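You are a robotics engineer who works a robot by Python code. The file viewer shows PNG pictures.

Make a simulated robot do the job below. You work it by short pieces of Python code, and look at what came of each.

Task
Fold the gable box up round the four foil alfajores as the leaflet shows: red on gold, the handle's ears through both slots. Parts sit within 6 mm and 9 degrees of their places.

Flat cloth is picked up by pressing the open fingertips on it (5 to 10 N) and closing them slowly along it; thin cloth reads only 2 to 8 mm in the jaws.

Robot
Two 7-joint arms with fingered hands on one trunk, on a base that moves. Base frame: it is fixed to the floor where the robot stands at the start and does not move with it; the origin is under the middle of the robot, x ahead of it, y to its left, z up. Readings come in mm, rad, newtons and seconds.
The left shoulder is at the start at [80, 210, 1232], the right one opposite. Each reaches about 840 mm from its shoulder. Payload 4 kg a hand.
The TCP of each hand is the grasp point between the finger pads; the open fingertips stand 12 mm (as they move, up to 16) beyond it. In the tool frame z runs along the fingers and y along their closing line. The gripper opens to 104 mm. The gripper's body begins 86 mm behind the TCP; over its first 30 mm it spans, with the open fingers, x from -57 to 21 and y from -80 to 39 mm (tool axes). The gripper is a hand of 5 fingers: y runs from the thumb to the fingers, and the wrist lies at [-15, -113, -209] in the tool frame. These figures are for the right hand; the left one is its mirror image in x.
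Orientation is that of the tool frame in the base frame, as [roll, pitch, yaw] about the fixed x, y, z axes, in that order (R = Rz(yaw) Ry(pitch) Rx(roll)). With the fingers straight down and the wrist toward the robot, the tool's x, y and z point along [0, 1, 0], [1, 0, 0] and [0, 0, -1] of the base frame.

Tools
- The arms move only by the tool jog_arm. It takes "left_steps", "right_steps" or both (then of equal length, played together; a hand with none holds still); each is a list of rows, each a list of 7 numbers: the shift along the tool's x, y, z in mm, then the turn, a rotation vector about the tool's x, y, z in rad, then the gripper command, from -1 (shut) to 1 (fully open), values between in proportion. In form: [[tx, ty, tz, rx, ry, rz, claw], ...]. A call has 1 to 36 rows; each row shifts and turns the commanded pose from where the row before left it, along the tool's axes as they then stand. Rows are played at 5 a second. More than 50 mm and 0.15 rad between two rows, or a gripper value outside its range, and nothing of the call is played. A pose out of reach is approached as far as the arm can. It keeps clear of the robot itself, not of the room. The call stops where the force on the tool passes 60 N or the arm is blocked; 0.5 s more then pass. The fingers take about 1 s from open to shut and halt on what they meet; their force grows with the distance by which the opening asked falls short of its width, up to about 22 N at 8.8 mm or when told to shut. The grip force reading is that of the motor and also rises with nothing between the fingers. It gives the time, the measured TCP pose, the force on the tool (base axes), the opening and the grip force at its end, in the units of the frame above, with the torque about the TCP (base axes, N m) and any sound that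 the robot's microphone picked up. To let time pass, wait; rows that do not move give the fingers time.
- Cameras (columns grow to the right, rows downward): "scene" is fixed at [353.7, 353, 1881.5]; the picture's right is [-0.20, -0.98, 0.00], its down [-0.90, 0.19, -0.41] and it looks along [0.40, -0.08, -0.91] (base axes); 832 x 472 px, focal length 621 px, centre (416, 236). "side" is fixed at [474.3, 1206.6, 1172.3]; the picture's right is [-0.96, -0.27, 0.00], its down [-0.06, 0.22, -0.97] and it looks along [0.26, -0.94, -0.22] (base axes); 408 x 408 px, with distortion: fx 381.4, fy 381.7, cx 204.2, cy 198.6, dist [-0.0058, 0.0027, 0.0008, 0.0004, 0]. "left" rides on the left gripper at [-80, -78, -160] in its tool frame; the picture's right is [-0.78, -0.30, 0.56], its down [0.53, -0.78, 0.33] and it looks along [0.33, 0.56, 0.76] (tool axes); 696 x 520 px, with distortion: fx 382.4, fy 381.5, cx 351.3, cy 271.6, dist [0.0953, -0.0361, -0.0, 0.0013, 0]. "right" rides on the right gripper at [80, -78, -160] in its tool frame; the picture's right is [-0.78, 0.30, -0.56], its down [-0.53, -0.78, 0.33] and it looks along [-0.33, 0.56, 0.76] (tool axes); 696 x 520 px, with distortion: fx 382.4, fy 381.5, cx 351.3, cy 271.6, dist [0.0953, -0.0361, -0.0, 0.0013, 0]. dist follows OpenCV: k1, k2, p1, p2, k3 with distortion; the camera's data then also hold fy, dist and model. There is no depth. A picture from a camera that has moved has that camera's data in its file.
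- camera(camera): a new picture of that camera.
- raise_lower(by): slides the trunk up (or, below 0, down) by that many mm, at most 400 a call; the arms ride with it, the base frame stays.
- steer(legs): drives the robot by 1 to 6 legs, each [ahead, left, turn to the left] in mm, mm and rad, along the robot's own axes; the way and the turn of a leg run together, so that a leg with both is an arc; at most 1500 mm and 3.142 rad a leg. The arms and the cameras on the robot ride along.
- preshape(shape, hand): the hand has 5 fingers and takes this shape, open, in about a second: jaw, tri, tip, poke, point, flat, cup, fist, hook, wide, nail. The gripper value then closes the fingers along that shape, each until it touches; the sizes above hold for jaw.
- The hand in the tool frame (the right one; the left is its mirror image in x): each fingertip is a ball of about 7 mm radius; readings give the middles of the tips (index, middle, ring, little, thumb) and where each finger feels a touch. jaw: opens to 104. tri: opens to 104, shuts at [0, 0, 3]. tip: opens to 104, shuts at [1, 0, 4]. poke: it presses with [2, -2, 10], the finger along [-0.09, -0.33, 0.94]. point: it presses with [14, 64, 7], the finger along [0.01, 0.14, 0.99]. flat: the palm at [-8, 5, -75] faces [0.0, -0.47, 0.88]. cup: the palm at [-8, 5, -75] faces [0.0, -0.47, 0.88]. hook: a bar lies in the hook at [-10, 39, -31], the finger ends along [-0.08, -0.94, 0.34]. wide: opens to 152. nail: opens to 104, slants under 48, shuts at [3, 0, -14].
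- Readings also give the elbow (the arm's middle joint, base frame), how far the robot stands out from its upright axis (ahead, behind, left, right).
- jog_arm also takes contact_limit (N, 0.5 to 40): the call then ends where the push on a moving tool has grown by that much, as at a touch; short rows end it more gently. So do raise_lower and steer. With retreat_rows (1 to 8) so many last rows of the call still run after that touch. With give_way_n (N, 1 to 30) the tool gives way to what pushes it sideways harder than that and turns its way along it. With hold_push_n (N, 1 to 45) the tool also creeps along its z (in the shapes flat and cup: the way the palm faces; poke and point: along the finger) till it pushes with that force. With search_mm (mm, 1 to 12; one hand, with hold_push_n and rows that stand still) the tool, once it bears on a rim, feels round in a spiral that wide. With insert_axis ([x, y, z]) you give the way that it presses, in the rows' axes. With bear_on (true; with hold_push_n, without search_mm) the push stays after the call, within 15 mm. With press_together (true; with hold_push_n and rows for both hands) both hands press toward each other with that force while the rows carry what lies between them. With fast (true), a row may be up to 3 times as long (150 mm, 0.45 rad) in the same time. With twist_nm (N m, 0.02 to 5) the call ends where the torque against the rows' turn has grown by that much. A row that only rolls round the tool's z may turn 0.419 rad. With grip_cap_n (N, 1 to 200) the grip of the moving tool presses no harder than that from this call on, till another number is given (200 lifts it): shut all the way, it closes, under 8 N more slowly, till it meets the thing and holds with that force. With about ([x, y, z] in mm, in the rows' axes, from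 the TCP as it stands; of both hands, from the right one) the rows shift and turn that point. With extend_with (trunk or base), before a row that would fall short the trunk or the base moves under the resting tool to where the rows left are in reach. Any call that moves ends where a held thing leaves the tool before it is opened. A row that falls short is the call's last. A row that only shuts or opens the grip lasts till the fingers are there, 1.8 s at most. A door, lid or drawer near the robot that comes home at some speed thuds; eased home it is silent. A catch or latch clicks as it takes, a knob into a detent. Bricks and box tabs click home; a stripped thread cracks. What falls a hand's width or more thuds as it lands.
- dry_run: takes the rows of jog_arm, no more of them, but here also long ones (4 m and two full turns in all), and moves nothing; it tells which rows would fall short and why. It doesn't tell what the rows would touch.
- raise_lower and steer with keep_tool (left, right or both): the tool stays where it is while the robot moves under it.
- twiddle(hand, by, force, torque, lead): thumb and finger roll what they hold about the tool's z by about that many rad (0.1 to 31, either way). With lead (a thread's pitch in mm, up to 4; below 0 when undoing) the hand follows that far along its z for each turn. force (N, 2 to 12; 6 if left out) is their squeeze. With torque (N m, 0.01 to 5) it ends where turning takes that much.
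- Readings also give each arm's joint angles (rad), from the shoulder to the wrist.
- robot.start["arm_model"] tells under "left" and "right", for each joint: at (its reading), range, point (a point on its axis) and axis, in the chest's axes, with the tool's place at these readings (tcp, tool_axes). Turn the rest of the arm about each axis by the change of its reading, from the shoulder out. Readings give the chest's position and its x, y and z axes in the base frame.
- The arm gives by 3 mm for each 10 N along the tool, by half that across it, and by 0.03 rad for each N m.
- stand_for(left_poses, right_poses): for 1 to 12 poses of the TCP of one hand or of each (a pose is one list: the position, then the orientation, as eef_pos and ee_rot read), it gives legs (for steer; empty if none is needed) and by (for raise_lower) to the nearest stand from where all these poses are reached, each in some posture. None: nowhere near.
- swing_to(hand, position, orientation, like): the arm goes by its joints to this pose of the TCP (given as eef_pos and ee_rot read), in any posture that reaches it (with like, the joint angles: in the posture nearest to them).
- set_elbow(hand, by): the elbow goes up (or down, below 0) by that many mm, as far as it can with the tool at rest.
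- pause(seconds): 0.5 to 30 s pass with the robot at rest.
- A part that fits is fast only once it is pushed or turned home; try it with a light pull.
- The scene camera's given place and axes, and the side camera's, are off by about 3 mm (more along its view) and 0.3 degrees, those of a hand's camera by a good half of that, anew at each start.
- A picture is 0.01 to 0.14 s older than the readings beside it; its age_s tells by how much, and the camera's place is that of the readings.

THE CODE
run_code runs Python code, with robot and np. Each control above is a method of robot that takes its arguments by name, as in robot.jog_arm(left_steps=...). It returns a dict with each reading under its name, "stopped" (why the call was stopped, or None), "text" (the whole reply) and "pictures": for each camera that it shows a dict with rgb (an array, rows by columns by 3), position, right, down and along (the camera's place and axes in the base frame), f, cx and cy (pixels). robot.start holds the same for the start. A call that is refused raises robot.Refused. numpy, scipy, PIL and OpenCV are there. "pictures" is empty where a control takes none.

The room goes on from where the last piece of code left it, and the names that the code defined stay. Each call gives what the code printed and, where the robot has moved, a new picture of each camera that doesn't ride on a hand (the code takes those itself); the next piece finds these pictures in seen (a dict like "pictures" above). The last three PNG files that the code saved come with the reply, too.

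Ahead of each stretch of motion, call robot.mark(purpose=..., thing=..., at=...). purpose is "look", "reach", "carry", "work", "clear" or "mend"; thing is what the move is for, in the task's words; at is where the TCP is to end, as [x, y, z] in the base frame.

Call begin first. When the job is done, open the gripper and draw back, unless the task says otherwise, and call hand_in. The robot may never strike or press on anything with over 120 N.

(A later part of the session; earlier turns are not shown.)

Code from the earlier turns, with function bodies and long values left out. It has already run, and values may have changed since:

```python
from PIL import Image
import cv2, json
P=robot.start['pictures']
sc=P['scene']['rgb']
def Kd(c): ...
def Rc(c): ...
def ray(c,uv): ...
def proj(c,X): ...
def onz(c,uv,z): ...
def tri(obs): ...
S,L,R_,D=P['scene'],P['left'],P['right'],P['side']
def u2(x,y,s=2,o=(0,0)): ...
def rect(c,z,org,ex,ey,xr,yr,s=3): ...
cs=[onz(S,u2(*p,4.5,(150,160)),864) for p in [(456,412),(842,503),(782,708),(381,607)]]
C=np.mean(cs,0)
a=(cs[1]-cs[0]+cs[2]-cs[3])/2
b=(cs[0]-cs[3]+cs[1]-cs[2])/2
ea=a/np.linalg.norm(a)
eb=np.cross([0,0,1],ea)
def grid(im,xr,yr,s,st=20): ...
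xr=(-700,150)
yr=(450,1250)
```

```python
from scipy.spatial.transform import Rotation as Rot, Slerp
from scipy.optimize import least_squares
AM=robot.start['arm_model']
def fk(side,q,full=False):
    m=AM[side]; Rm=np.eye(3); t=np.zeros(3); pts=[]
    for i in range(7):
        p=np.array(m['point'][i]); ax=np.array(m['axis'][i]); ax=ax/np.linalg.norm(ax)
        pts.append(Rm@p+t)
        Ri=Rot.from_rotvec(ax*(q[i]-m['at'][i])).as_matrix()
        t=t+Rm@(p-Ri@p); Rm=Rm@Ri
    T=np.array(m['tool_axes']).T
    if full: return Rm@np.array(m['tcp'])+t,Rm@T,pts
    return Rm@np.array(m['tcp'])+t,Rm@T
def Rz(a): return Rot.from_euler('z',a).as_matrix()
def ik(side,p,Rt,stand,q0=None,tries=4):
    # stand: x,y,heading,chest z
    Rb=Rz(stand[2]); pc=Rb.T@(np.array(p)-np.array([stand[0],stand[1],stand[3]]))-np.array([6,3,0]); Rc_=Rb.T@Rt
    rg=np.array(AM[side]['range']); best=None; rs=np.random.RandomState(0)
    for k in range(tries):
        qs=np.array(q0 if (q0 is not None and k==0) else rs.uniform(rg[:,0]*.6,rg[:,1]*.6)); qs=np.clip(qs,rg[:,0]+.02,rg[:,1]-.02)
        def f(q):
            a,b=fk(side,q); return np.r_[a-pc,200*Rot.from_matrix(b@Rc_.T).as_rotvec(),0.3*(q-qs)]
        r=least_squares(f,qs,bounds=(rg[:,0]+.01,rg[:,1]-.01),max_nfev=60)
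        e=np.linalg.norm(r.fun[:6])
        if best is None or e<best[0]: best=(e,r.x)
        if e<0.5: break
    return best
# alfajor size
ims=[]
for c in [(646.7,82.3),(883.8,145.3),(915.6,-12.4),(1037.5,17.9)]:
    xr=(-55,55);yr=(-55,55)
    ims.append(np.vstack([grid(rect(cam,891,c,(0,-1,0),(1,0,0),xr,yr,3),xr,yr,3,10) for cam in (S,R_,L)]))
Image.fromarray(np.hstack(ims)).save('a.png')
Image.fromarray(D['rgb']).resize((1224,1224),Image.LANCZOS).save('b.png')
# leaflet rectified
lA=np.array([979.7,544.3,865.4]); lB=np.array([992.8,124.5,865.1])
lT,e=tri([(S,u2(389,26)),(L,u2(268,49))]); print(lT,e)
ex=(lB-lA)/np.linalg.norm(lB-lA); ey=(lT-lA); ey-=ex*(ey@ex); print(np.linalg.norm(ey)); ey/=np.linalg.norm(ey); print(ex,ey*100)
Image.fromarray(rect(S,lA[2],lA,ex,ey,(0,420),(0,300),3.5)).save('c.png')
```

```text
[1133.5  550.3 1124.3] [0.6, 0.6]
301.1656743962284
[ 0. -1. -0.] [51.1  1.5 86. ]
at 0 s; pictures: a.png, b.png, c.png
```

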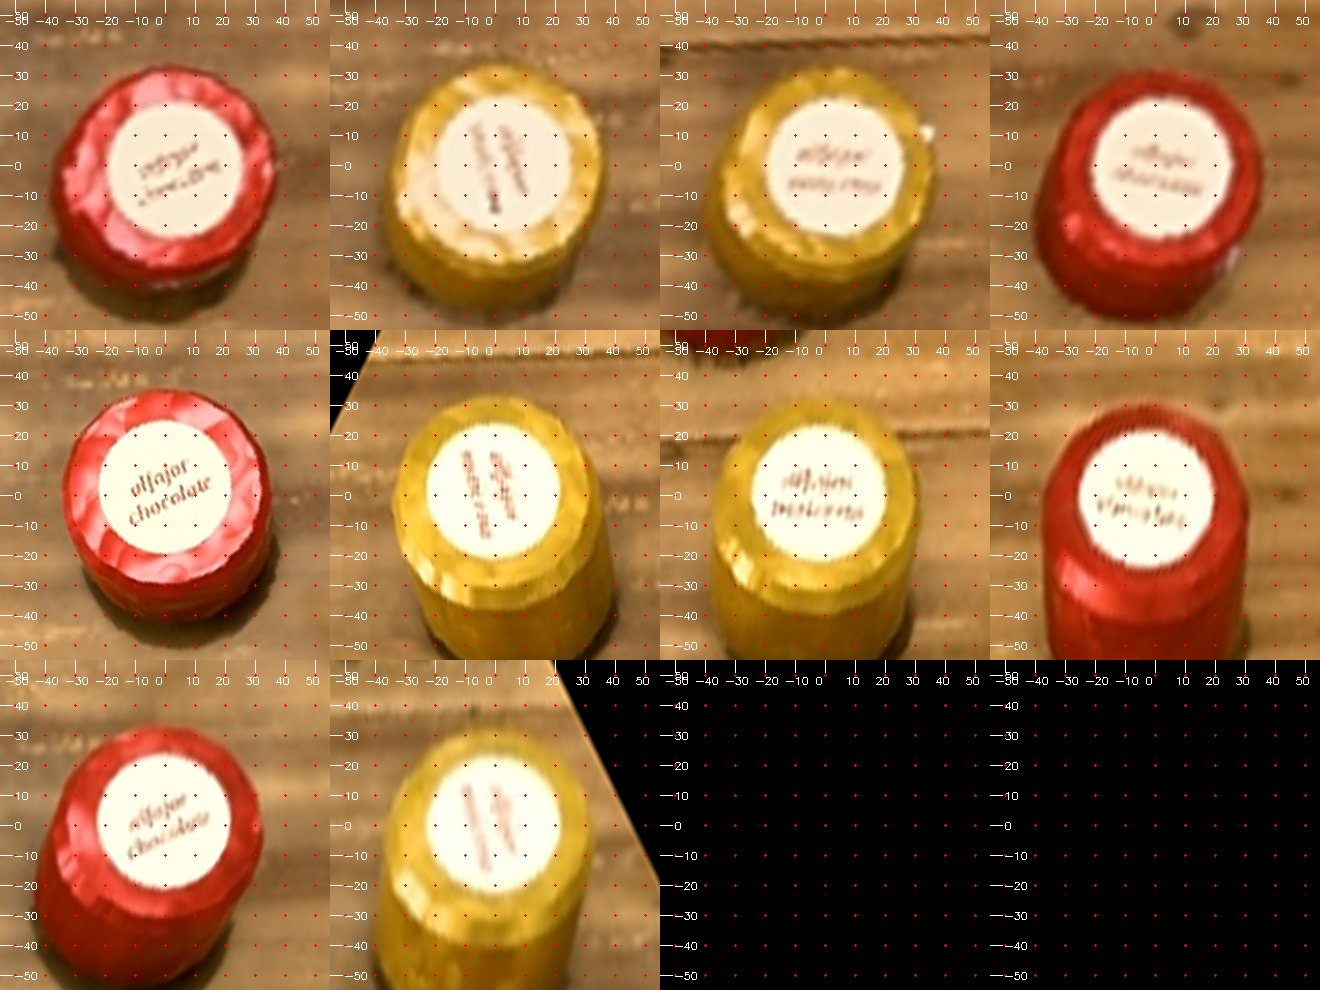

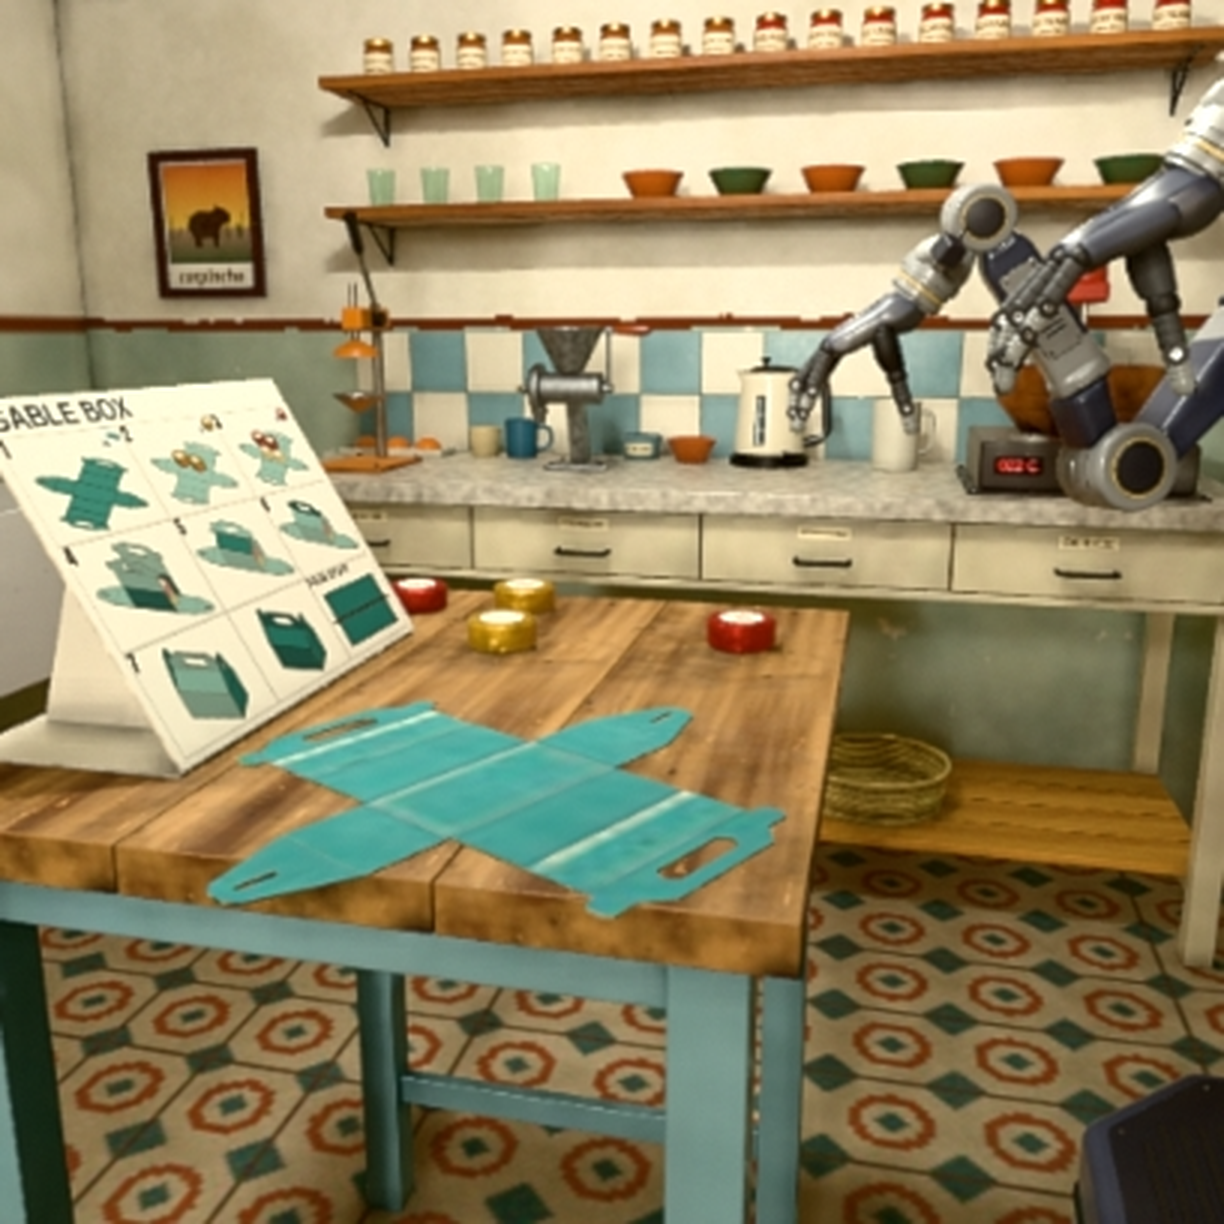

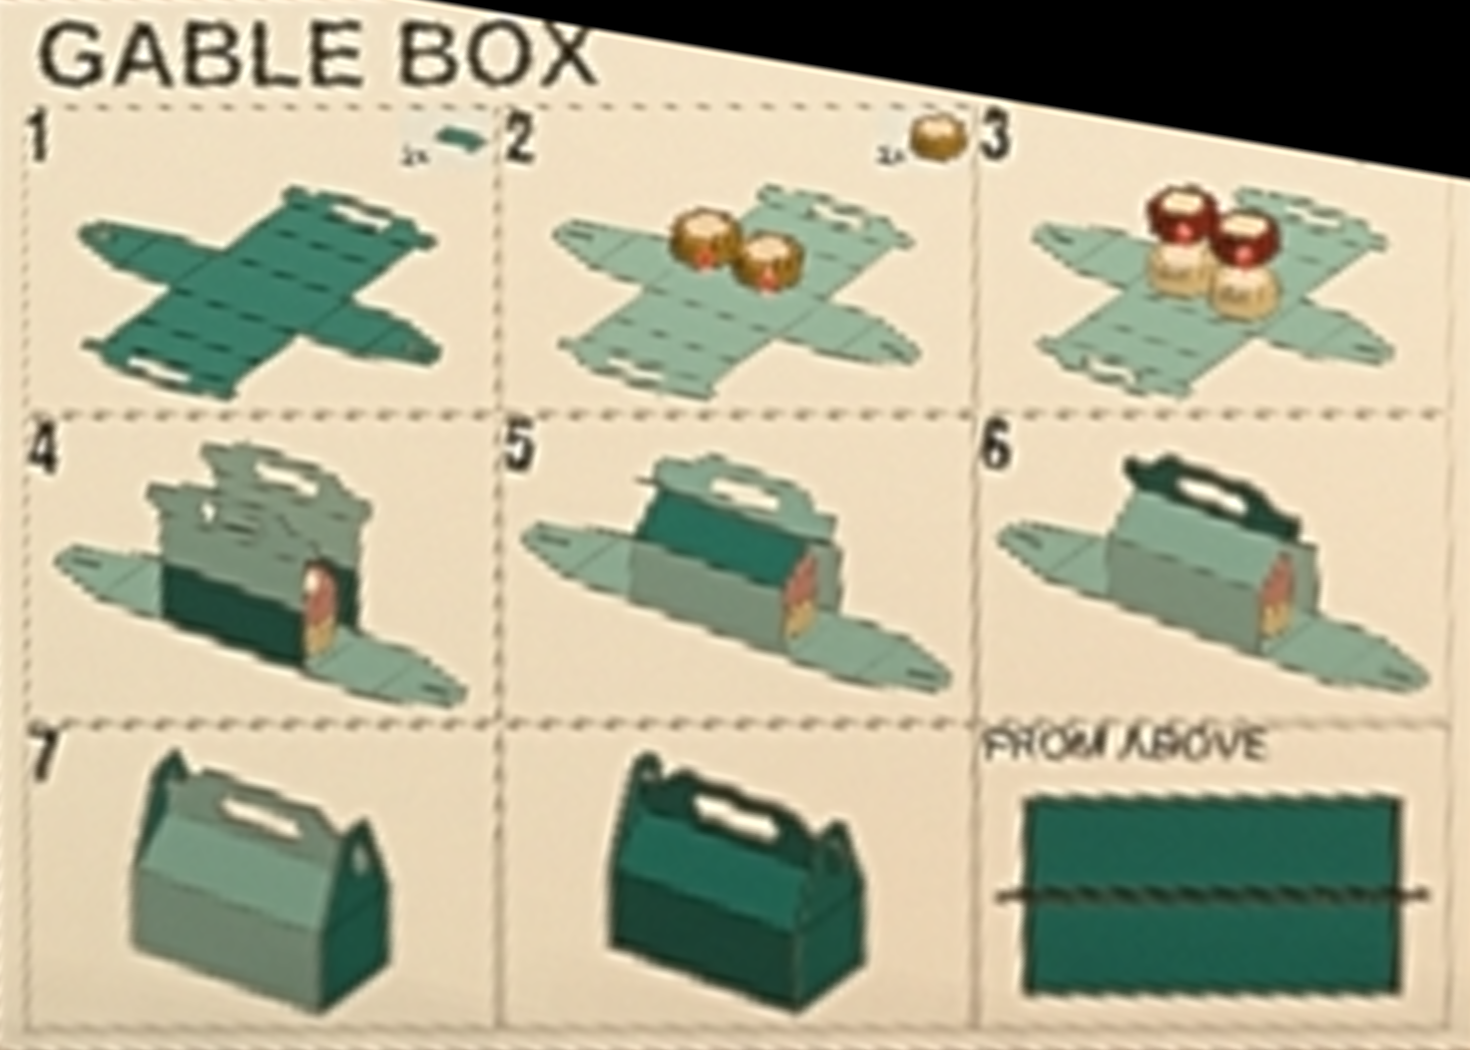

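```python
R0=np.array([[0,1,0],[1,0,0],[0,0,-1.]])
def Rd(psi,pitch=0,roll=0):
    # psi: heading of tool y (deg); pitch>0: fingers tip forward (wrist lower); roll about heading
    return Rz(np.radians(psi))@Rot.from_euler('x',np.radians(roll)).as_matrix()@Rot.from_euler('y',-np.radians(pitch)).as_matrix()@R0
def eul(Rm): return Rot.from_matrix(Rm).as_euler('xyz').tolist()
th=np.radians(-115.4); ea=np.array([np.cos(th),np.sin(th),0]); eb=np.cross([0,0,1],ea)
C=np.array([754.,501.,863.])
def B(a,b,h): return C+a*ea+b*eb+np.array([0,0,h])
tg={'g1':(884,145,877),'g2':(916,-12,877),'r1':(647,82,877),'r2':(1037,18,877),'pL':B(-38,0,15),'pR':B(38,0,15),'pLh':B(-38,0,100)}
q0=robot.start['right_joint angles']
for stand in [(230,300,0,1233),(230,300,0,1170),(230,270,0,1170),(260,280,0,1170),(230,350,-.2,1170),(230,420,-.3,1170)]:
    print(stand)
    for k,p in tg.items():
        out=[]
        for psi in (-25,0,20):
            e,q=ik('right',p,Rd(psi),stand,q0,2); out.append(round(e))
        print('  ',k,out,end='')
    print()
print(robot.stand_for(right_poses=[list(map(float,p))+eul(Rd(0)) for p in tg.values()]))
```

```text
(230, 300, 0, 1233)
   g1 [0, 0, 0]   g2 [0, 0, 0]   r1 [0, 0, 0]   r2 [26, 27, 39]   pL [7, 0, 0]   pR [0, 0, 0]   pLh [0, 0, 0]
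(230, 300, 0, 1170)
   g1 [0, 0, 0]   g2 [0, 0, 0]   r1 [0, 0, 0]   r2 [16, 17, 29]   pL [0, 0, 0]   pR [0, 0, 0]   pLh [0, 0, 0]
(230, 270, 0, 1170)
   g1 [0, 0, 0]   g2 [0, 0, 0]   r1 [0, 0, 0]   r2 [16, 14, 26]   pL [15, 0, 0]   pR [0, 0, 0]   pLh [11, 0, 0]
(260, 280, 0, 1170)
   g1 [0, 0, 0]   g2 [0, 0, 0]   r1 [0, 0, 0]   r2 [0, 0, 6]   pL [0, 0, 0]   pR [0, 0, 0]   pLh [0, 0, 0]
(230, 350, -0.2, 1170)
   g1 [0, 0, 0]   g2 [0, 0, 0]   r1 [0, 0, 0]   r2 [51, 53, 66]   pL [0, 0, 0]   pR [0, 0, 0]   pLh [0, 0, 0]
(230, 420, -0.3, 1170)
   g1 [0, 0, 0]   g2 [0, 3, 21]   r1 [0, 0, 0]   r2 [77, 82, 95]   pL [0, 0, 0]   pR [0, 0, 0]   pLh [0, 0, 0]
{'stopped': None, 'text': 'legs: [[300.0, 300.0, 0.0], [0.0, 0.0, 0.524]]\nby: 0.0', 'legs': [[300.0, 300.0, 0.0], [0.0, 0.0, 0.524]], 'by': 0.0, 'pictures': {}}
at 0 s; pictures: scene, side
```

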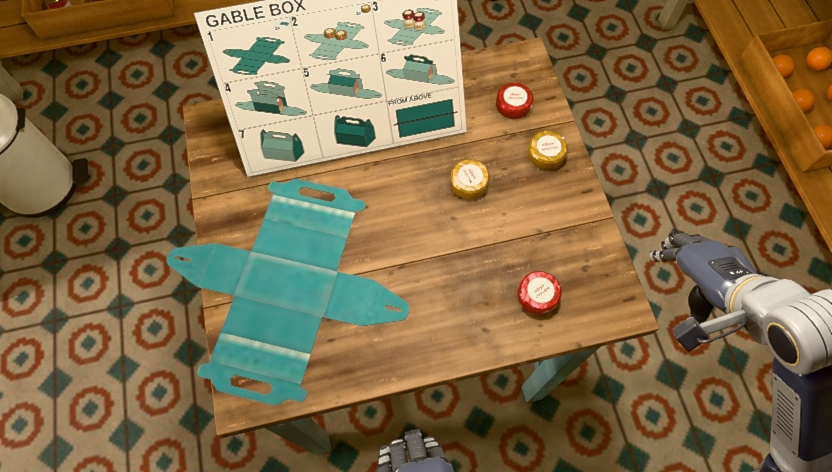

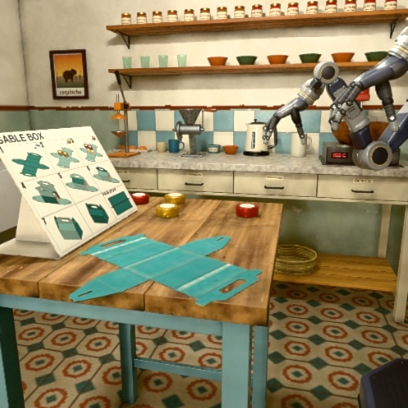

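```python
np.set_printoptions(precision=2,suppress=True,linewidth=150)
print(fk('left',q0,True),fk('right',q0,True))
for p in [(1052,806),(1086,797),(1043,775),(637,908),(663,902)]: print(onz(S,u2(*p),0))
for p in [(1360,592),(1320,570),(930,800),(955,785)]: print('L',onz(L,u2(*p),0))
for p in [(268,835),(230,820)]: print('R',onz(R_,u2(*p),0))
for stand in [(270,275,0.05,1233),(280,275,0.08,1233),(270,275,0.05,1200)]:
    print(stand)
    for k,p in tg.items():
        out=[]
        for psi in (-10,5):
            e,q=ik('right',p,Rd(psi),stand,q0,2); el=Rz(stand[2])@fk('right',q,True)[2][3]+np.array([stand[0],stand[1],stand[3]]); out.append((round(e),np.round(el).tolist(),round(q[3],2)))
        print('  ',k,out)
```

```text
(array([ 547.14,   41.94, -153.79]), array([[-0.,  1.,  0.],
       [ 1.,  0.,  0.],
       [ 0.,  0., -1.]]), [array([ 77. , 208.2,  70.6]), array([ 77.16, 208.33,   0.6 ]), array([140.64, 175.34, -54.12]), array([ 276.98,  102.39, -197.51]), array([ 317.17,   92.58, -108.66]), array([433.12,  56.12,  55.14]), array([475.38,  56.36,  -0.64])]) (array([ 547.07,  -45.04, -153.95]), array([[ 0.,  1.,  0.],
       [ 1., -0., -0.],
       [-0.,  0., -1.]]), [array([  77. , -211.8,   70. ]), array([  77.2, -211.7,   -0. ]), array([ 140.55, -178.64,  -54.58]), array([ 276.92, -105.25, -197.87]), array([ 317.14,  -95.69, -108.94]), array([433.06, -59.67,  54.94]), array([475.38, -59.8 ,  -0.82])])
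[576.47 -24.78   0.  ]
[578.85 -77.76  -0.  ]
[622.9  -23.96   0.  ]
[559.09 596.72   0.  ]
[559.62 559.02  -0.  ]
L [573.72 -32.36   0.  ]
L [620.02 -17.2    0.  ]
L [562.2  607.66   0.  ]
L [566.36 560.01   0.  ]
R [583.4  -71.31   0.  ]
R [583.24 -21.6    0.  ]
(270, 275, 0.05, 1233)
   g1 [(0, [489.0, 120.0, 968.0], np.float64(1.37)), (0, [490.0, 113.0, 967.0], np.float64(1.38))]
   g2 [(0, [527.0, 80.0, 985.0], np.float64(1.22)), (0, [535.0, 70.0, 991.0], np.float64(1.18))]
   r1 [(0, [263.0, 38.0, 949.0], np.float64(2.24)), (0, [262.0, 46.0, 949.0], np.float64(2.24))]
   r2 [(0, [619.0, 61.0, 1085.0], np.float64(0.4)), (0, [625.0, 49.0, 1097.0], np.float64(0.32))]
   pL [(0, [496.0, 280.0, 1071.0], np.float64(0.49)), (0, [491.0, 258.0, 1042.0], np.float64(0.7))]
   pR [(0, [476.0, 217.0, 1001.0], np.float64(1.05)), (0, [475.0, 195.0, 987.0], np.float64(1.17))]
   pLh [(0, [501.0, 289.0, 1089.0], np.float64(0.64)), (0, [499.0, 272.0, 1064.0], np.float64(0.83))]
(280, 275, 0.08, 1233)
   g1 [(0, [492.0, 121.0, 961.0], np.float64(1.44)), (0, [493.0, 115.0, 961.0], np.float64(1.45))]
   g2 [(0, [532.0, 85.0, 978.0], np.float64(1.3)), (0, [542.0, 78.0, 984.0], np.float64(1.25))]
   r1 [(0, [261.0, 27.0, 958.0], np.float64(2.29)), (0, [258.0, 42.0, 957.0], np.float64(2.28))]
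   r2 [(0, [621.0, 69.0, 1062.0], np.float64(0.57)), (0, [627.0, 58.0, 1072.0], np.float64(0.51))]
   pL [(0, [502.0, 277.0, 1056.0], np.float64(0.6)), (0, [509.0, 249.0, 1032.0], np.float64(0.79))]
   pR [(0, [481.0, 217.0, 994.0], np.float64(1.11)), (0, [474.0, 198.0, 980.0], np.float64(1.23))]
   pLh [(0, [509.0, 289.0, 1077.0], np.float64(0.73)), (0, [508.0, 271.0, 1054.0], np.float64(0.91))]
(270, 275, 0.05, 1200)
   g1 [(0, [501.0, 124.0, 942.0], np.float64(1.42)), (0, [503.0, 117.0, 941.0], np.float64(1.43))]
   g2 [(0, [538.0, 80.0, 960.0], np.float64(1.27)), (0, [546.0, 69.0, 966.0], np.float64(1.23))]
   r1 [(0, [287.0, 47.0, 909.0], np.float64(2.31)), (0, [287.0, 54.0, 908.0], np.float64(2.31))]
   r2 [(0, [621.0, 64.0, 1055.0], np.float64(0.49)), (0, [626.0, 53.0, 1066.0], np.float64(0.42))]
   pL [(0, [497.0, 282.0, 1042.0], np.float64(0.57)), (0, [500.0, 258.0, 1016.0], np.float64(0.77))]
   pR [(0, [484.0, 223.0, 976.0], np.float64(1.1)), (0, [472.0, 210.0, 961.0], np.float64(1.22))]
   pLh [(0, [505.0, 295.0, 1069.0], np.float64(0.67)), (0, [504.0, 279.0, 1045.0], np.float64(0.85))]
at 0 s; pictures: none, as the robot has not moved
```

```python
st=dict(robot.start)
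def upd(r,show=True):
    global st
    for k,v in r.items():
        if k not in('pictures',): st[k]=v
    if show:
        print('stopped:',r.get('stopped'),'| t',r.get('clock'))
        for s in('left','right'):
            if s+'_eef_pos' in r: print(' ',s,r[s+'_eef_pos'],r[s+'_ee_rot'],'F',r.get(s+'_force'),'gap',r.get(s+'_finger_gap'),'gf',r.get(s+'_finger_force'))
        ex={k:v for k,v in r.items() if k not in robot.start}
        if ex: print('  extra',ex)
    return r
def pose(s): return np.array(st[s+'_eef_pos'],float),Rot.from_euler('xyz',st[s+'_ee_rot']).as_matrix()
def gv(mm): return float(np.clip(mm/52-1,-1,1))
def rows_from(poses,p,Rm):
    rows=[]
    for (q,Q,g) in poses:
        t=Rm.T@(q-p); r=Rot.from_matrix(Rm.T@Q).as_rotvec()
        rows.append([float(x) for x in (*t,*r,g)]); p,Rm=q,Q
    return rows
from scipy.interpolate import PchipInterpolator
def smooth(p,Rm,g,wps):
    # wps: (pos,R,grip,nrows)
    ts=np.cumsum([0]+[w[3] for w in wps]); ps=np.array([p]+[w[0] for w in wps],float)
    Rs=[Rm]+[w[1] for w in wps]; gs=[g]+[w[2] for w in wps]
    t=np.arange(1,ts[-1]+1)
    pp=PchipInterpolator(ts,ps)(t) if len(wps)>1 else p+(ps[1]-p)*(t/ts[-1])[:,None]
    RR=Slerp(ts,Rot.from_matrix(np.array(Rs)))(t).as_matrix(); gg=np.interp(t,ts,gs)
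    return list(zip(pp,RR,gg))
G={'left':1.,'right':1.}
def plan(s,wps):
    p,Rm=pose(s); rows=rows_from(smooth(p,Rm,G[s],wps),p,Rm)
    a=np.array(rows); 
    assert np.linalg.norm(a[:,:3],axis=1).max()<49.9,('step',np.linalg.norm(a[:,:3],axis=1))
    assert np.linalg.norm(a[:,3:6],axis=1).max()<0.1495,('rot',np.linalg.norm(a[:,3:6],axis=1))
    return rows
def go(left=None,right=None,dry=False,show=True,**kw):
    a={}
    if left: a['left_steps']=plan('left',left)
    if right: a['right_steps']=plan('right',right)
    if dry: print(robot.dry_run(**a)['text']); return
    r=robot.jog_arm(**a,**kw)
    for s in G:
        if s+'_steps' in a: G[s]=a[s+'_steps'][-1][6]
    return upd(r,show)
def cam(n): return robot.camera(camera=n)['pictures'][n]
def save(c,fn,box=None,s=2):
    im=c['rgb'] if box is None else c['rgb'][box[1]:box[3],box[0]:box[2]]
    Image.fromarray(im).resize((int(im.shape[1]*s),int(im.shape[0]*s)),Image.LANCZOS).save(fn)
pl=np.array([380,520,1120.]); Rl=Rd(-30)
e,ql=ik('left',pl,Rl,(0,0,0,1233),[0.7,0.9,0.1,1.8,-0.3,-1.8,0.2],1); print(e,ql,fk('left',ql,True)[2][3])
for sd in ([0.9,0.9,-0.6,1.8,0.3,-1.8,0.2],[0.3,0.6,0.6,1.8,-0.3,-1.8,0.2],[1.2,0.6,-0.9,1.8,0.6,-1.6,0.2]):
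  for pt in (0,15):
    e,q=ik('left',pl,Rd(-30,pt),(0,0,0,1233),sd,1); print(pt,e,q,fk('left',q,True)[2][3])
```

```text
0.0017779984074782326 [ 1.38  1.18 -0.49  1.36  1.33 -2.   -0.79] [ 118.96  475.92 -129.83]
0 0.0011458850929403296 [ 1.38  1.18 -0.49  1.36  1.33 -2.   -0.79] [ 118.96  475.92 -129.83]
15 0.0010802393958698516 [ 1.34  1.03 -0.25  1.37  1.35 -2.   -0.87] [ 128.46  451.33 -168.78]
0 0.00219751248966936 [ 1.38  1.18 -0.49  1.36  1.33 -2.   -0.79] [ 118.96  475.92 -129.83]
15 0.002202177332237182 [ 1.34  1.03 -0.25  1.37  1.35 -2.   -0.87] [ 128.46  451.33 -168.78]
0 0.00097945189906471 [ 1.38  1.18 -0.49  1.36  1.33 -2.   -0.79] [ 118.96  475.92 -129.83]
15 0.0010079757741808003 [ 1.41  1.05 -0.36  1.37  1.43 -1.94 -0.86] [ 110.11  457.96 -163.61]
at 0 s; pictures: none, as the robot has not moved
```

```python
pl=np.array([430,480,1110.]); Rl=Rd(-20,15)
e,ql=ik('left',pl,Rl,(0,0,0,1233),[1.0,0.9,-0.2,1.5,1.0,-1.7,-0.5],1); print(e,ql,fk('left',ql,True)[2][3])
robot.mark(purpose='clear',thing='left hand, out of the way of the box',at=pl.tolist())
r=upd(robot.swing_to(hand='left',position=pl.tolist(),orientation=eul(Rl),like=ql.tolist()))
print(r['left_joint angles'],r['left_elbow'],r['stands out'])
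```

```text
0.00014014440047372404 [ 1.16  0.91 -0.16  1.57  1.12 -1.9  -0.67] [ 165.44  416.34 -197.67]
Traceback (most recent call last):
  File "code9", line 5, in <module>
    r=upd(robot.swing_to(hand='left',position=pl.tolist(),orientation=eul(Rl),like=ql.tolist()))
          ~~~~~~~~~~~~~~^^^^^^^^^^^^^^^^^^^^^^^^^^^^^^^^^^^^^^^^^^^^^^^^^^^^^^^^^^^^^^^^^^^^^^^
Refused: it found no way there; nothing moved
at 0 s; pictures: scene, side
```

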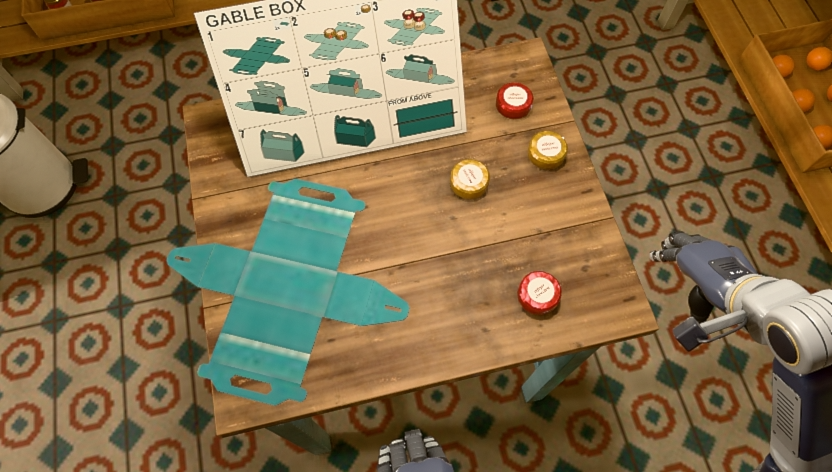

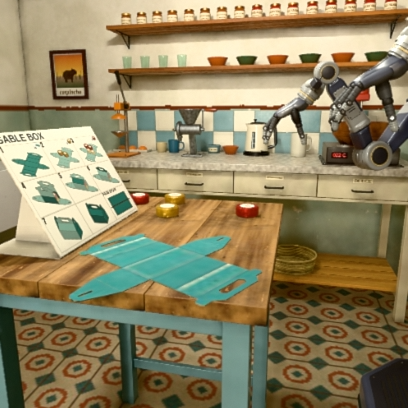

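```python
qa=np.array(st['left_joint angles'])
def lin(qb):
    ps=np.array([fk('left',qa+(qb-qa)*t)[0] for t in np.linspace(0,1,25)])+np.array([6,3,1230])
    d=ps[-1]-ps[0]; tt=np.clip((ps-ps[0])@d/(d@d),0,1); dev=np.linalg.norm(ps-ps[0]-tt[:,None]*d,axis=1).max()
    return round(dev),round(min(ps[0,2],ps[-1,2])-ps[:,2].min()),round(ps[:,0].max()),round(ps[:,2].min())
print(lin(ql))
for p in [(430,480,1110),(430,450,1020),(400,450,960),(400,430,920),(450,400,1000)]:
  for psi,pt in [(-20,15),(0,15),(15,30),(20,50),(0,50)]:
    e,q=ik('left',np.array(p),Rd(psi,pt),(0,0,0,1233),[0.7,0.6,-0.2,1.8,0.5,-1.5,-0.3],1)
    print(p,psi,pt,round(e),q,lin(q))
p,Rm=pose('left')
print(robot.dry_run(left_steps=rows_from([(np.array([500,150,950.]),Rd(-20),1)],p,Rm))['text'])
print(robot.dry_run(left_steps=rows_from([(pl,Rl,1)],p,Rm))['text'])
```

```text
(275, 206, 460, 901)
(430, 480, 1110) -20 15 0 [ 1.03  0.91  0.01  1.57  1.   -1.99 -0.72] (279, 211, 454, 896)
(430, 480, 1110) 0 15 0 [ 1.    0.81  0.    1.8   0.77 -1.9  -0.46] (275, 211, 449, 896)
(430, 480, 1110) 15 30 0 [ 0.97  0.54  0.04  2.06  0.66 -1.57 -0.37] (261, 207, 439, 900)
(430, 480, 1110) 20 50 0 [ 0.96  0.18  0.07  2.15  0.83 -1.03 -0.57] (243, 199, 433, 908)
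(430, 480, 1110) 0 50 0 [ 1.02  0.38  0.21  1.91  1.23 -1.38 -0.84] (245, 192, 434, 915)
(430, 450, 1020) -20 15 0 [ 1.02  0.61 -0.03  1.69  0.94 -1.85 -0.85] (281, 138, 438, 879)
(430, 450, 1020) 0 15 0 [ 0.98  0.49 -0.04  1.9   0.71 -1.7  -0.58] (273, 139, 434, 878)
(430, 450, 1020) 15 30 0 [ 0.93  0.18  0.01  2.1   0.65 -1.28 -0.52] (249, 139, 430, 878)
(430, 450, 1020) 20 50 0 [ 0.93 -0.14  0.02  2.08  1.02 -0.73 -0.91] (221, 131, 430, 886)
(430, 450, 1020) 0 50 0 [ 1.01  0.1   0.15  1.87  1.34 -1.22 -1.12] (240, 124, 430, 893)
(400, 450, 960) -20 15 0 [ 1.07  0.44  0.    1.7   0.93 -1.81 -1.03] (256, 93, 405, 864)
(400, 450, 960) 0 15 0 [ 1.02  0.28  0.01  1.91  0.74 -1.61 -0.77] (241, 96, 401, 861)
(400, 450, 960) 15 30 0 [ 0.97 -0.03  0.07  2.05  0.79 -1.14 -0.77] (210, 94, 400, 863)
(400, 450, 960) 20 50 0 [ 1.07 -0.27  0.01  1.97  1.35 -0.75 -1.33] (197, 85, 400, 872)
(400, 450, 960) 0 50 0 [ 1.08 -0.02  0.17  1.77  1.46 -1.27 -1.36] (218, 82, 400, 875)
(400, 430, 920) -20 15 0 [ 1.04  0.31  0.    1.71  0.9  -1.72 -1.1 ] (237, 69, 400, 848)
(400, 430, 920) 0 15 0 [ 0.97  0.14  0.02  1.91  0.72 -1.48 -0.84] (219, 72, 400, 845)
(400, 430, 920) 15 30 0 [ 0.93 -0.16  0.06  2.01  0.83 -0.99 -0.87] (188, 72, 400, 845)
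(400, 430, 920) 20 50 0 [ 1.16 -0.35 -0.09  1.88  1.5  -0.72 -1.57] (194, 64, 400, 853)
(400, 430, 920) 0 50 0 [ 1.1  -0.11  0.11  1.71  1.51 -1.22 -1.51] (208, 60, 400, 857)
(450, 400, 1000) -20 15 0 [ 0.93  0.5  -0.08  1.79  0.88 -1.75 -0.79] (270, 121, 450, 876)
(450, 400, 1000) 0 15 0 [ 0.87  0.37 -0.1   1.99  0.61 -1.59 -0.5 ] (263, 127, 450, 870)
(450, 400, 1000) 15 30 0 [ 0.82  0.04 -0.08  2.15  0.49 -1.12 -0.42] (238, 132, 450, 865)
(450, 400, 1000) 20 50 0 [ 0.77 -0.26 -0.04  2.1   0.88 -0.49 -0.85] (202, 123, 450, 874)
(450, 400, 1000) 0 50 0 [ 0.96 -0.05  0.03  1.94  1.31 -1.04 -1.17] (233, 113, 450, 884)
left hand would fall short: row 1 (row 1: joint 1, 2 at its end (1 is at the shoulder); short by 171.0 mm and 0.209 rad; another posture of the arm reaches the last pose; with extend_with the robot looks for a place from which the rows are in reach)
left fingertips at the last pose, as now bent (base frame): [[551.0, 123.0, 948.0], [557.0, 139.0, 947.0], [564.0, 155.0, 951.0], [566.0, 170.0, 970.0], [443.0, 169.0, 949.0]]
every row is in reach
left fingertips at the last pose, as now bent (base frame): [[479.0, 454.0, 1124.0], [486.0, 469.0, 1123.0], [492.0, 485.0, 1127.0], [490.0, 502.0, 1145.0], [375.0, 498.0, 1094.0]]
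at 0 s; pictures: scene, side
```

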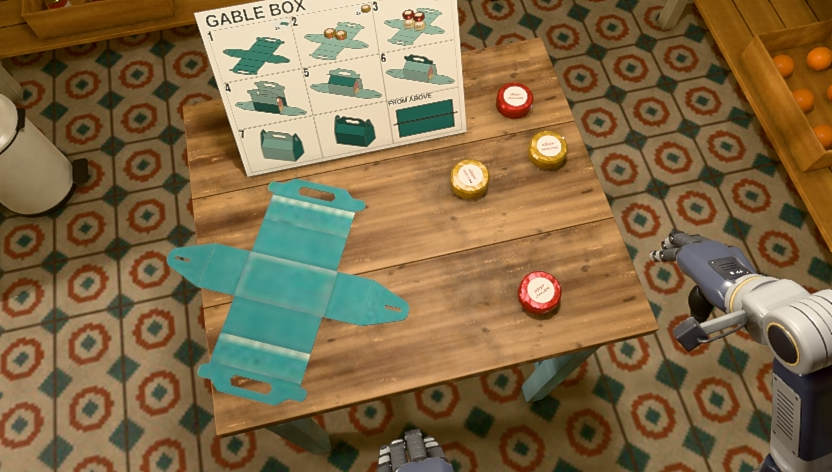

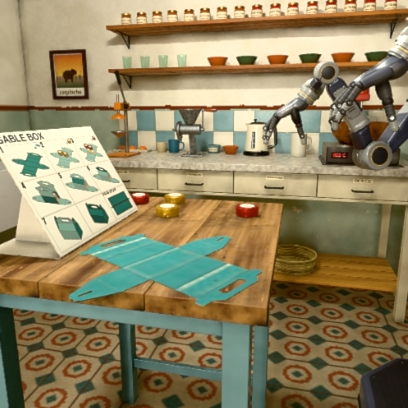

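```python
done=False
for p,psi,pt in [((430,470,1040),0,30),((420,460,990),10,30),((400,450,950),15,30),((400,450,950),20,50),((350,450,910),20,30),((330,450,880),20,30)]:
    e,q=ik('left',np.array(p),Rd(psi,pt),(0,0,0,1233),[0.7,0.6,-0.2,1.8,0.5,-1.5,-0.3],1)
    print(p,psi,pt,round(e),q,lin(q))
    robot.mark(purpose='clear',thing='left hand, out of the way of the box',at=list(map(float,p)))
    try:
        r=upd(robot.swing_to(hand='left',position=list(map(float,p)),orientation=eul(Rd(psi,pt)),like=q.tolist()))
        print(r['left_joint angles'],r['left_elbow'],r['stands out']); break
    except robot.Refused as ex: print(ex)
```

```text
(430, 470, 1040) 0 30 0 [ 1.02  0.4   0.08  1.9   0.94 -1.53 -0.74] (264, 149, 433, 888)
it found no way there; nothing moved
(420, 460, 990) 10 30 0 [ 0.98  0.15  0.06  2.    0.82 -1.29 -0.73] (239, 116, 420, 871)
it found no way there; nothing moved
(400, 450, 950) 15 30 0 [ 0.97 -0.05  0.07  2.03  0.81 -1.11 -0.8 ] (206, 89, 400, 858)
stopped: None | t 6.1
  left [399.5, 449.4, 950.5] [2.621, 0.005, 1.828] F [-0.4, -0.1, 0.2] gap 103.7 gf 0.1
  right [553.2, -41.9, 1076.8] [-3.139, 0.003, 1.571] F [0.3, -1.1, 0.5] gap 103.7 gf 0.0
[0.761, -0.038, 0.274, 2.035, 0.81, -1.117, -0.782] [62.5, 186.9, 932.4] [628.0, 270.0, 510.0, 296.0]
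at 6 s; pictures: scene, side
```

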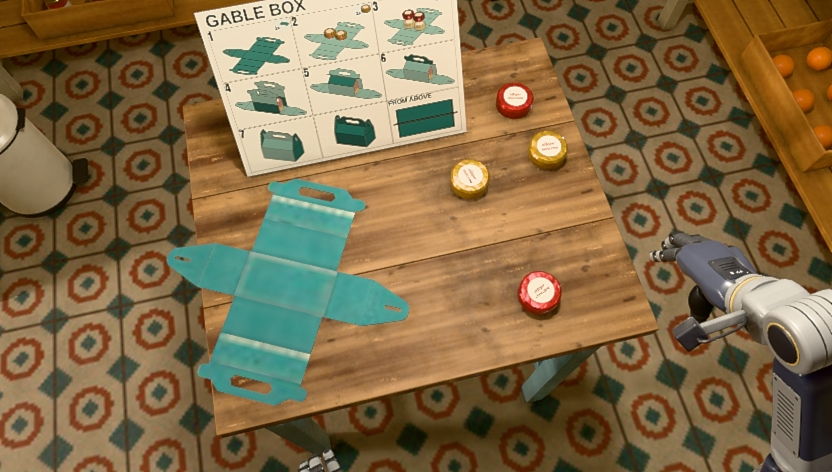

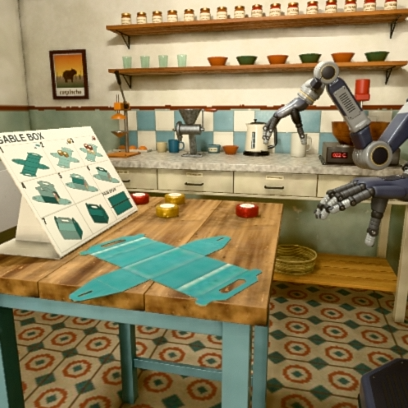

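```python
robot.mark(purpose='reach',thing='gold alfajor',at=[830,258,1077])
r=upd(robot.steer(legs=[[282,267,0.05]]))
print(r['robot x, y, heading'],r['chest position'])
r=upd(robot.preshape(shape='tri',hand='right'))
print(r['right_fingertips'])
cR=cam('right'); save(cR,'a.png')
```

```text
stopped: None | t 9.2
  left [653.0, 743.8, 951.1] [2.621, 0.005, 1.873] F [0.5, 0.8, -0.4] gap 103.7 gf 0.1
  right [825.8, 259.3, 1076.8] [-3.141, 0.004, 1.616] F [-0.5, 0.6, -0.7] gap 103.7 gf 0.0
[275.7, 274.8, 0.047] [275.8, 277.4, 1233.1]
stopped: None | t 10.1
  left [653.0, 743.8, 951.0] [2.621, 0.005, 1.873] F [0.1, 0.3, -0.4] gap 103.7 gf 0.0
  right [825.9, 259.2, 1076.6] [-3.141, 0.004, 1.616] F [-0.5, 0.1, -1.1] gap 101.7 gf 0.0
[[7.1, 58.2, 3.0], [-8.9, 59.1, 4.1], [-24.6, -6.8, -50.3], [-36.7, -8.9, -56.2], [-0.4, -59.3, 2.1]]
at 10 s; pictures: scene, side, a.png
```

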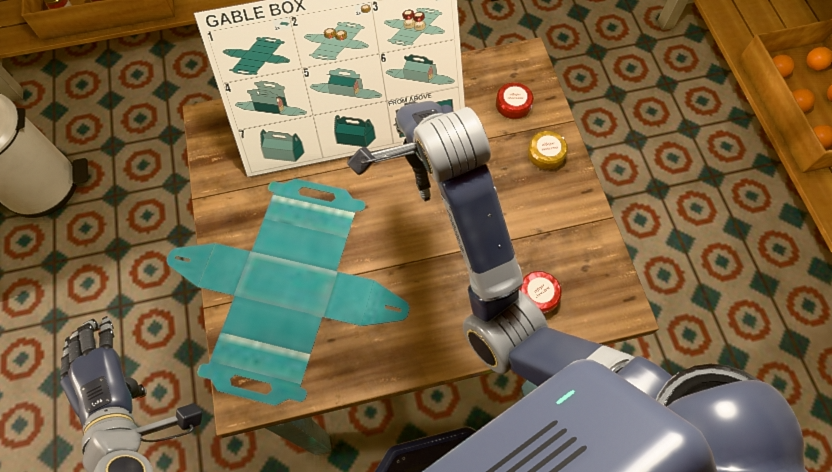

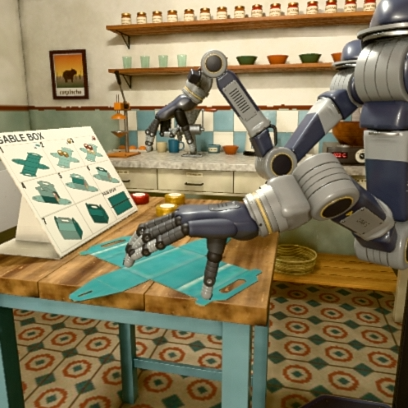

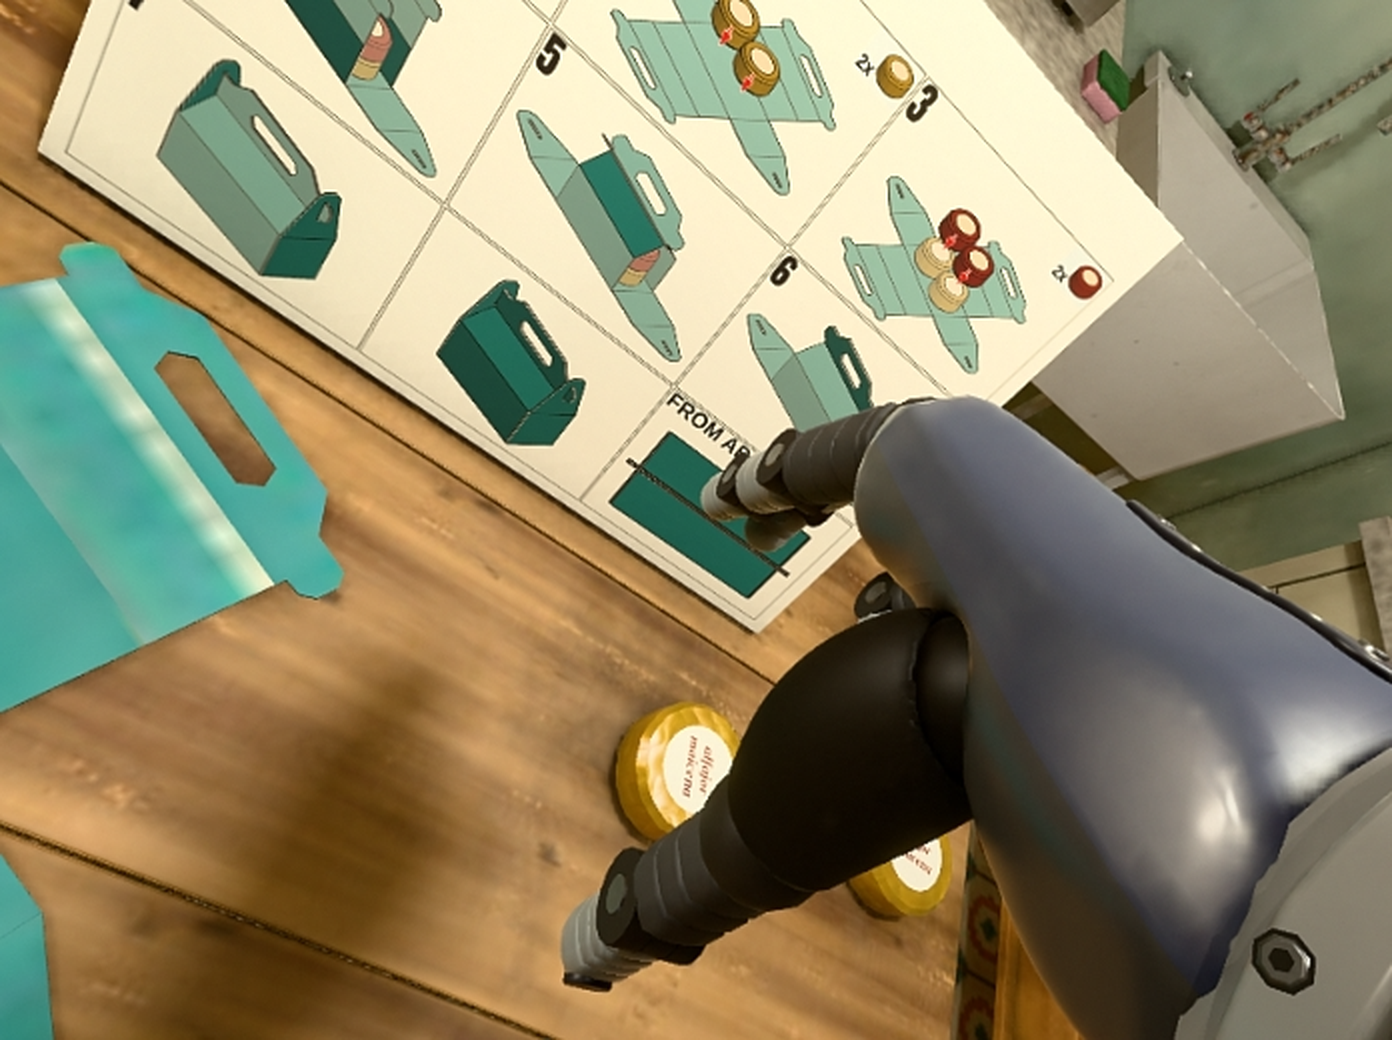

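```python
def label(c,guess,z,r0=23,dbg=None):
    xr=(-40,40); s=4
    im=rect(c,z,guess,(1,0,0),(0,1,0),xr,xr,s).astype(float)
    w=im.min(2); w=cv2.GaussianBlur(w,(0,0),1.0)
    cx=np.array([160.,160.])
    m=(w>0.5*(np.percentile(w[110:210,110:210],80)+70)).astype(np.uint8)
    m=cv2.morphologyEx(m,cv2.MORPH_OPEN,np.ones((5,5),np.uint8))
    cs_,_=cv2.findContours(m,cv2.RETR_EXTERNAL,cv2.CHAIN_APPROX_NONE)
    k=max(cs_,key=cv2.contourArea)[:,0,:].astype(float)
    f=least_squares(lambda v:np.linalg.norm(k-v[:2],axis=1)-v[2],[*k.mean(0),r0*s],loss='cauchy',f_scale=1.5)
    v=f.x; out=np.array([guess[0]+v[0]/s-40,guess[1]+40-v[1]/s,z])
    im=im.astype(np.uint8).copy(); cv2.circle(im,(int(v[0]),int(v[1])),int(v[2]),(0,0,255),1)
    if dbg is not None: dbg.append(im)
    return out,round(v[2]/s,2)
Image.fromarray(rect(cR,lA[2],lA,ex,ey,(100,420),(60,300),4)).save('b.png')
cL=cam('left'); 
robot.mark(purpose='reach',thing='gold alfajor',at=[884,146,881])
go(right=[(np.array([884,146,945.]),Rd(0),gv(98),7)],left=[(np.array([690,770,1100.]),Rd(-15,20),1,7)])
cR=cam('right'); dbg=[]; print(label(cR,(884,146),891,dbg=dbg),label(S,(884,146),891,dbg=dbg),label(R_,(884,146),891,dbg=dbg)); save(cR,'a.png',s=1.5)
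Image.fromarray(np.hstack(dbg)).save('c.png')
```

```text
Traceback (most recent call last):
  File "code13", line 16, in <module>
    Image.fromarray(rect(cR,lA[2],lA,ex,ey,(100,420),(60,300),4)).save('b.png')
                                     ^^
NameError: name 'ex' is not defined
at 10 s; pictures: none, as the robot has not moved
```

```python
lex=(lB-lA)/np.linalg.norm(lB-lA)
Image.fromarray(rect(cR,lA[2],lA,lex,ey,(100,420),(60,300),4)).save('b.png')
cR1=cR
robot.mark(purpose='reach',thing='gold alfajor',at=[884,146,881])
go(right=[(np.array([884,146,945.]),Rd(0),gv(98),7)],left=[(np.array([690,770,1100.]),Rd(-15,20),1,7)])
cR=cam('right'); dbg=[]; print(label(cR,(884,146),891,dbg=dbg),label(S,(884,146),891,dbg=dbg),label(R_,(884,146),891,dbg=dbg)); save(cR,'a.png',s=1.5)
Image.fromarray(np.hstack(dbg)).save('c.png')
```

```text
stopped: None | t 12.0
  left [689.7, 769.4, 1098.6] [2.792, 0.001, 1.307] F [-0.4, 0.2, 0.4] gap 103.7 gf 0.0
  right [885.6, 146.9, 943.0] [-3.14, -0.007, 1.571] F [-0.2, -0.4, -0.4] gap 95.2 gf 0.1
  extra {"left joints allow a turn about the tool's z of": [2.269, -1.571], "right joints allow a turn about the tool's z of": [2.094, -2.094]}
(array([883.52, 151.44, 891.  ]), np.float64(26.36)) (array([881.64, 147.  , 891.  ]), np.float64(27.02)) (array([885.2 , 146.03, 891.  ]), np.float64(22.04))
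at 12 s; pictures: scene, side, b.png, a.png, c.png
```

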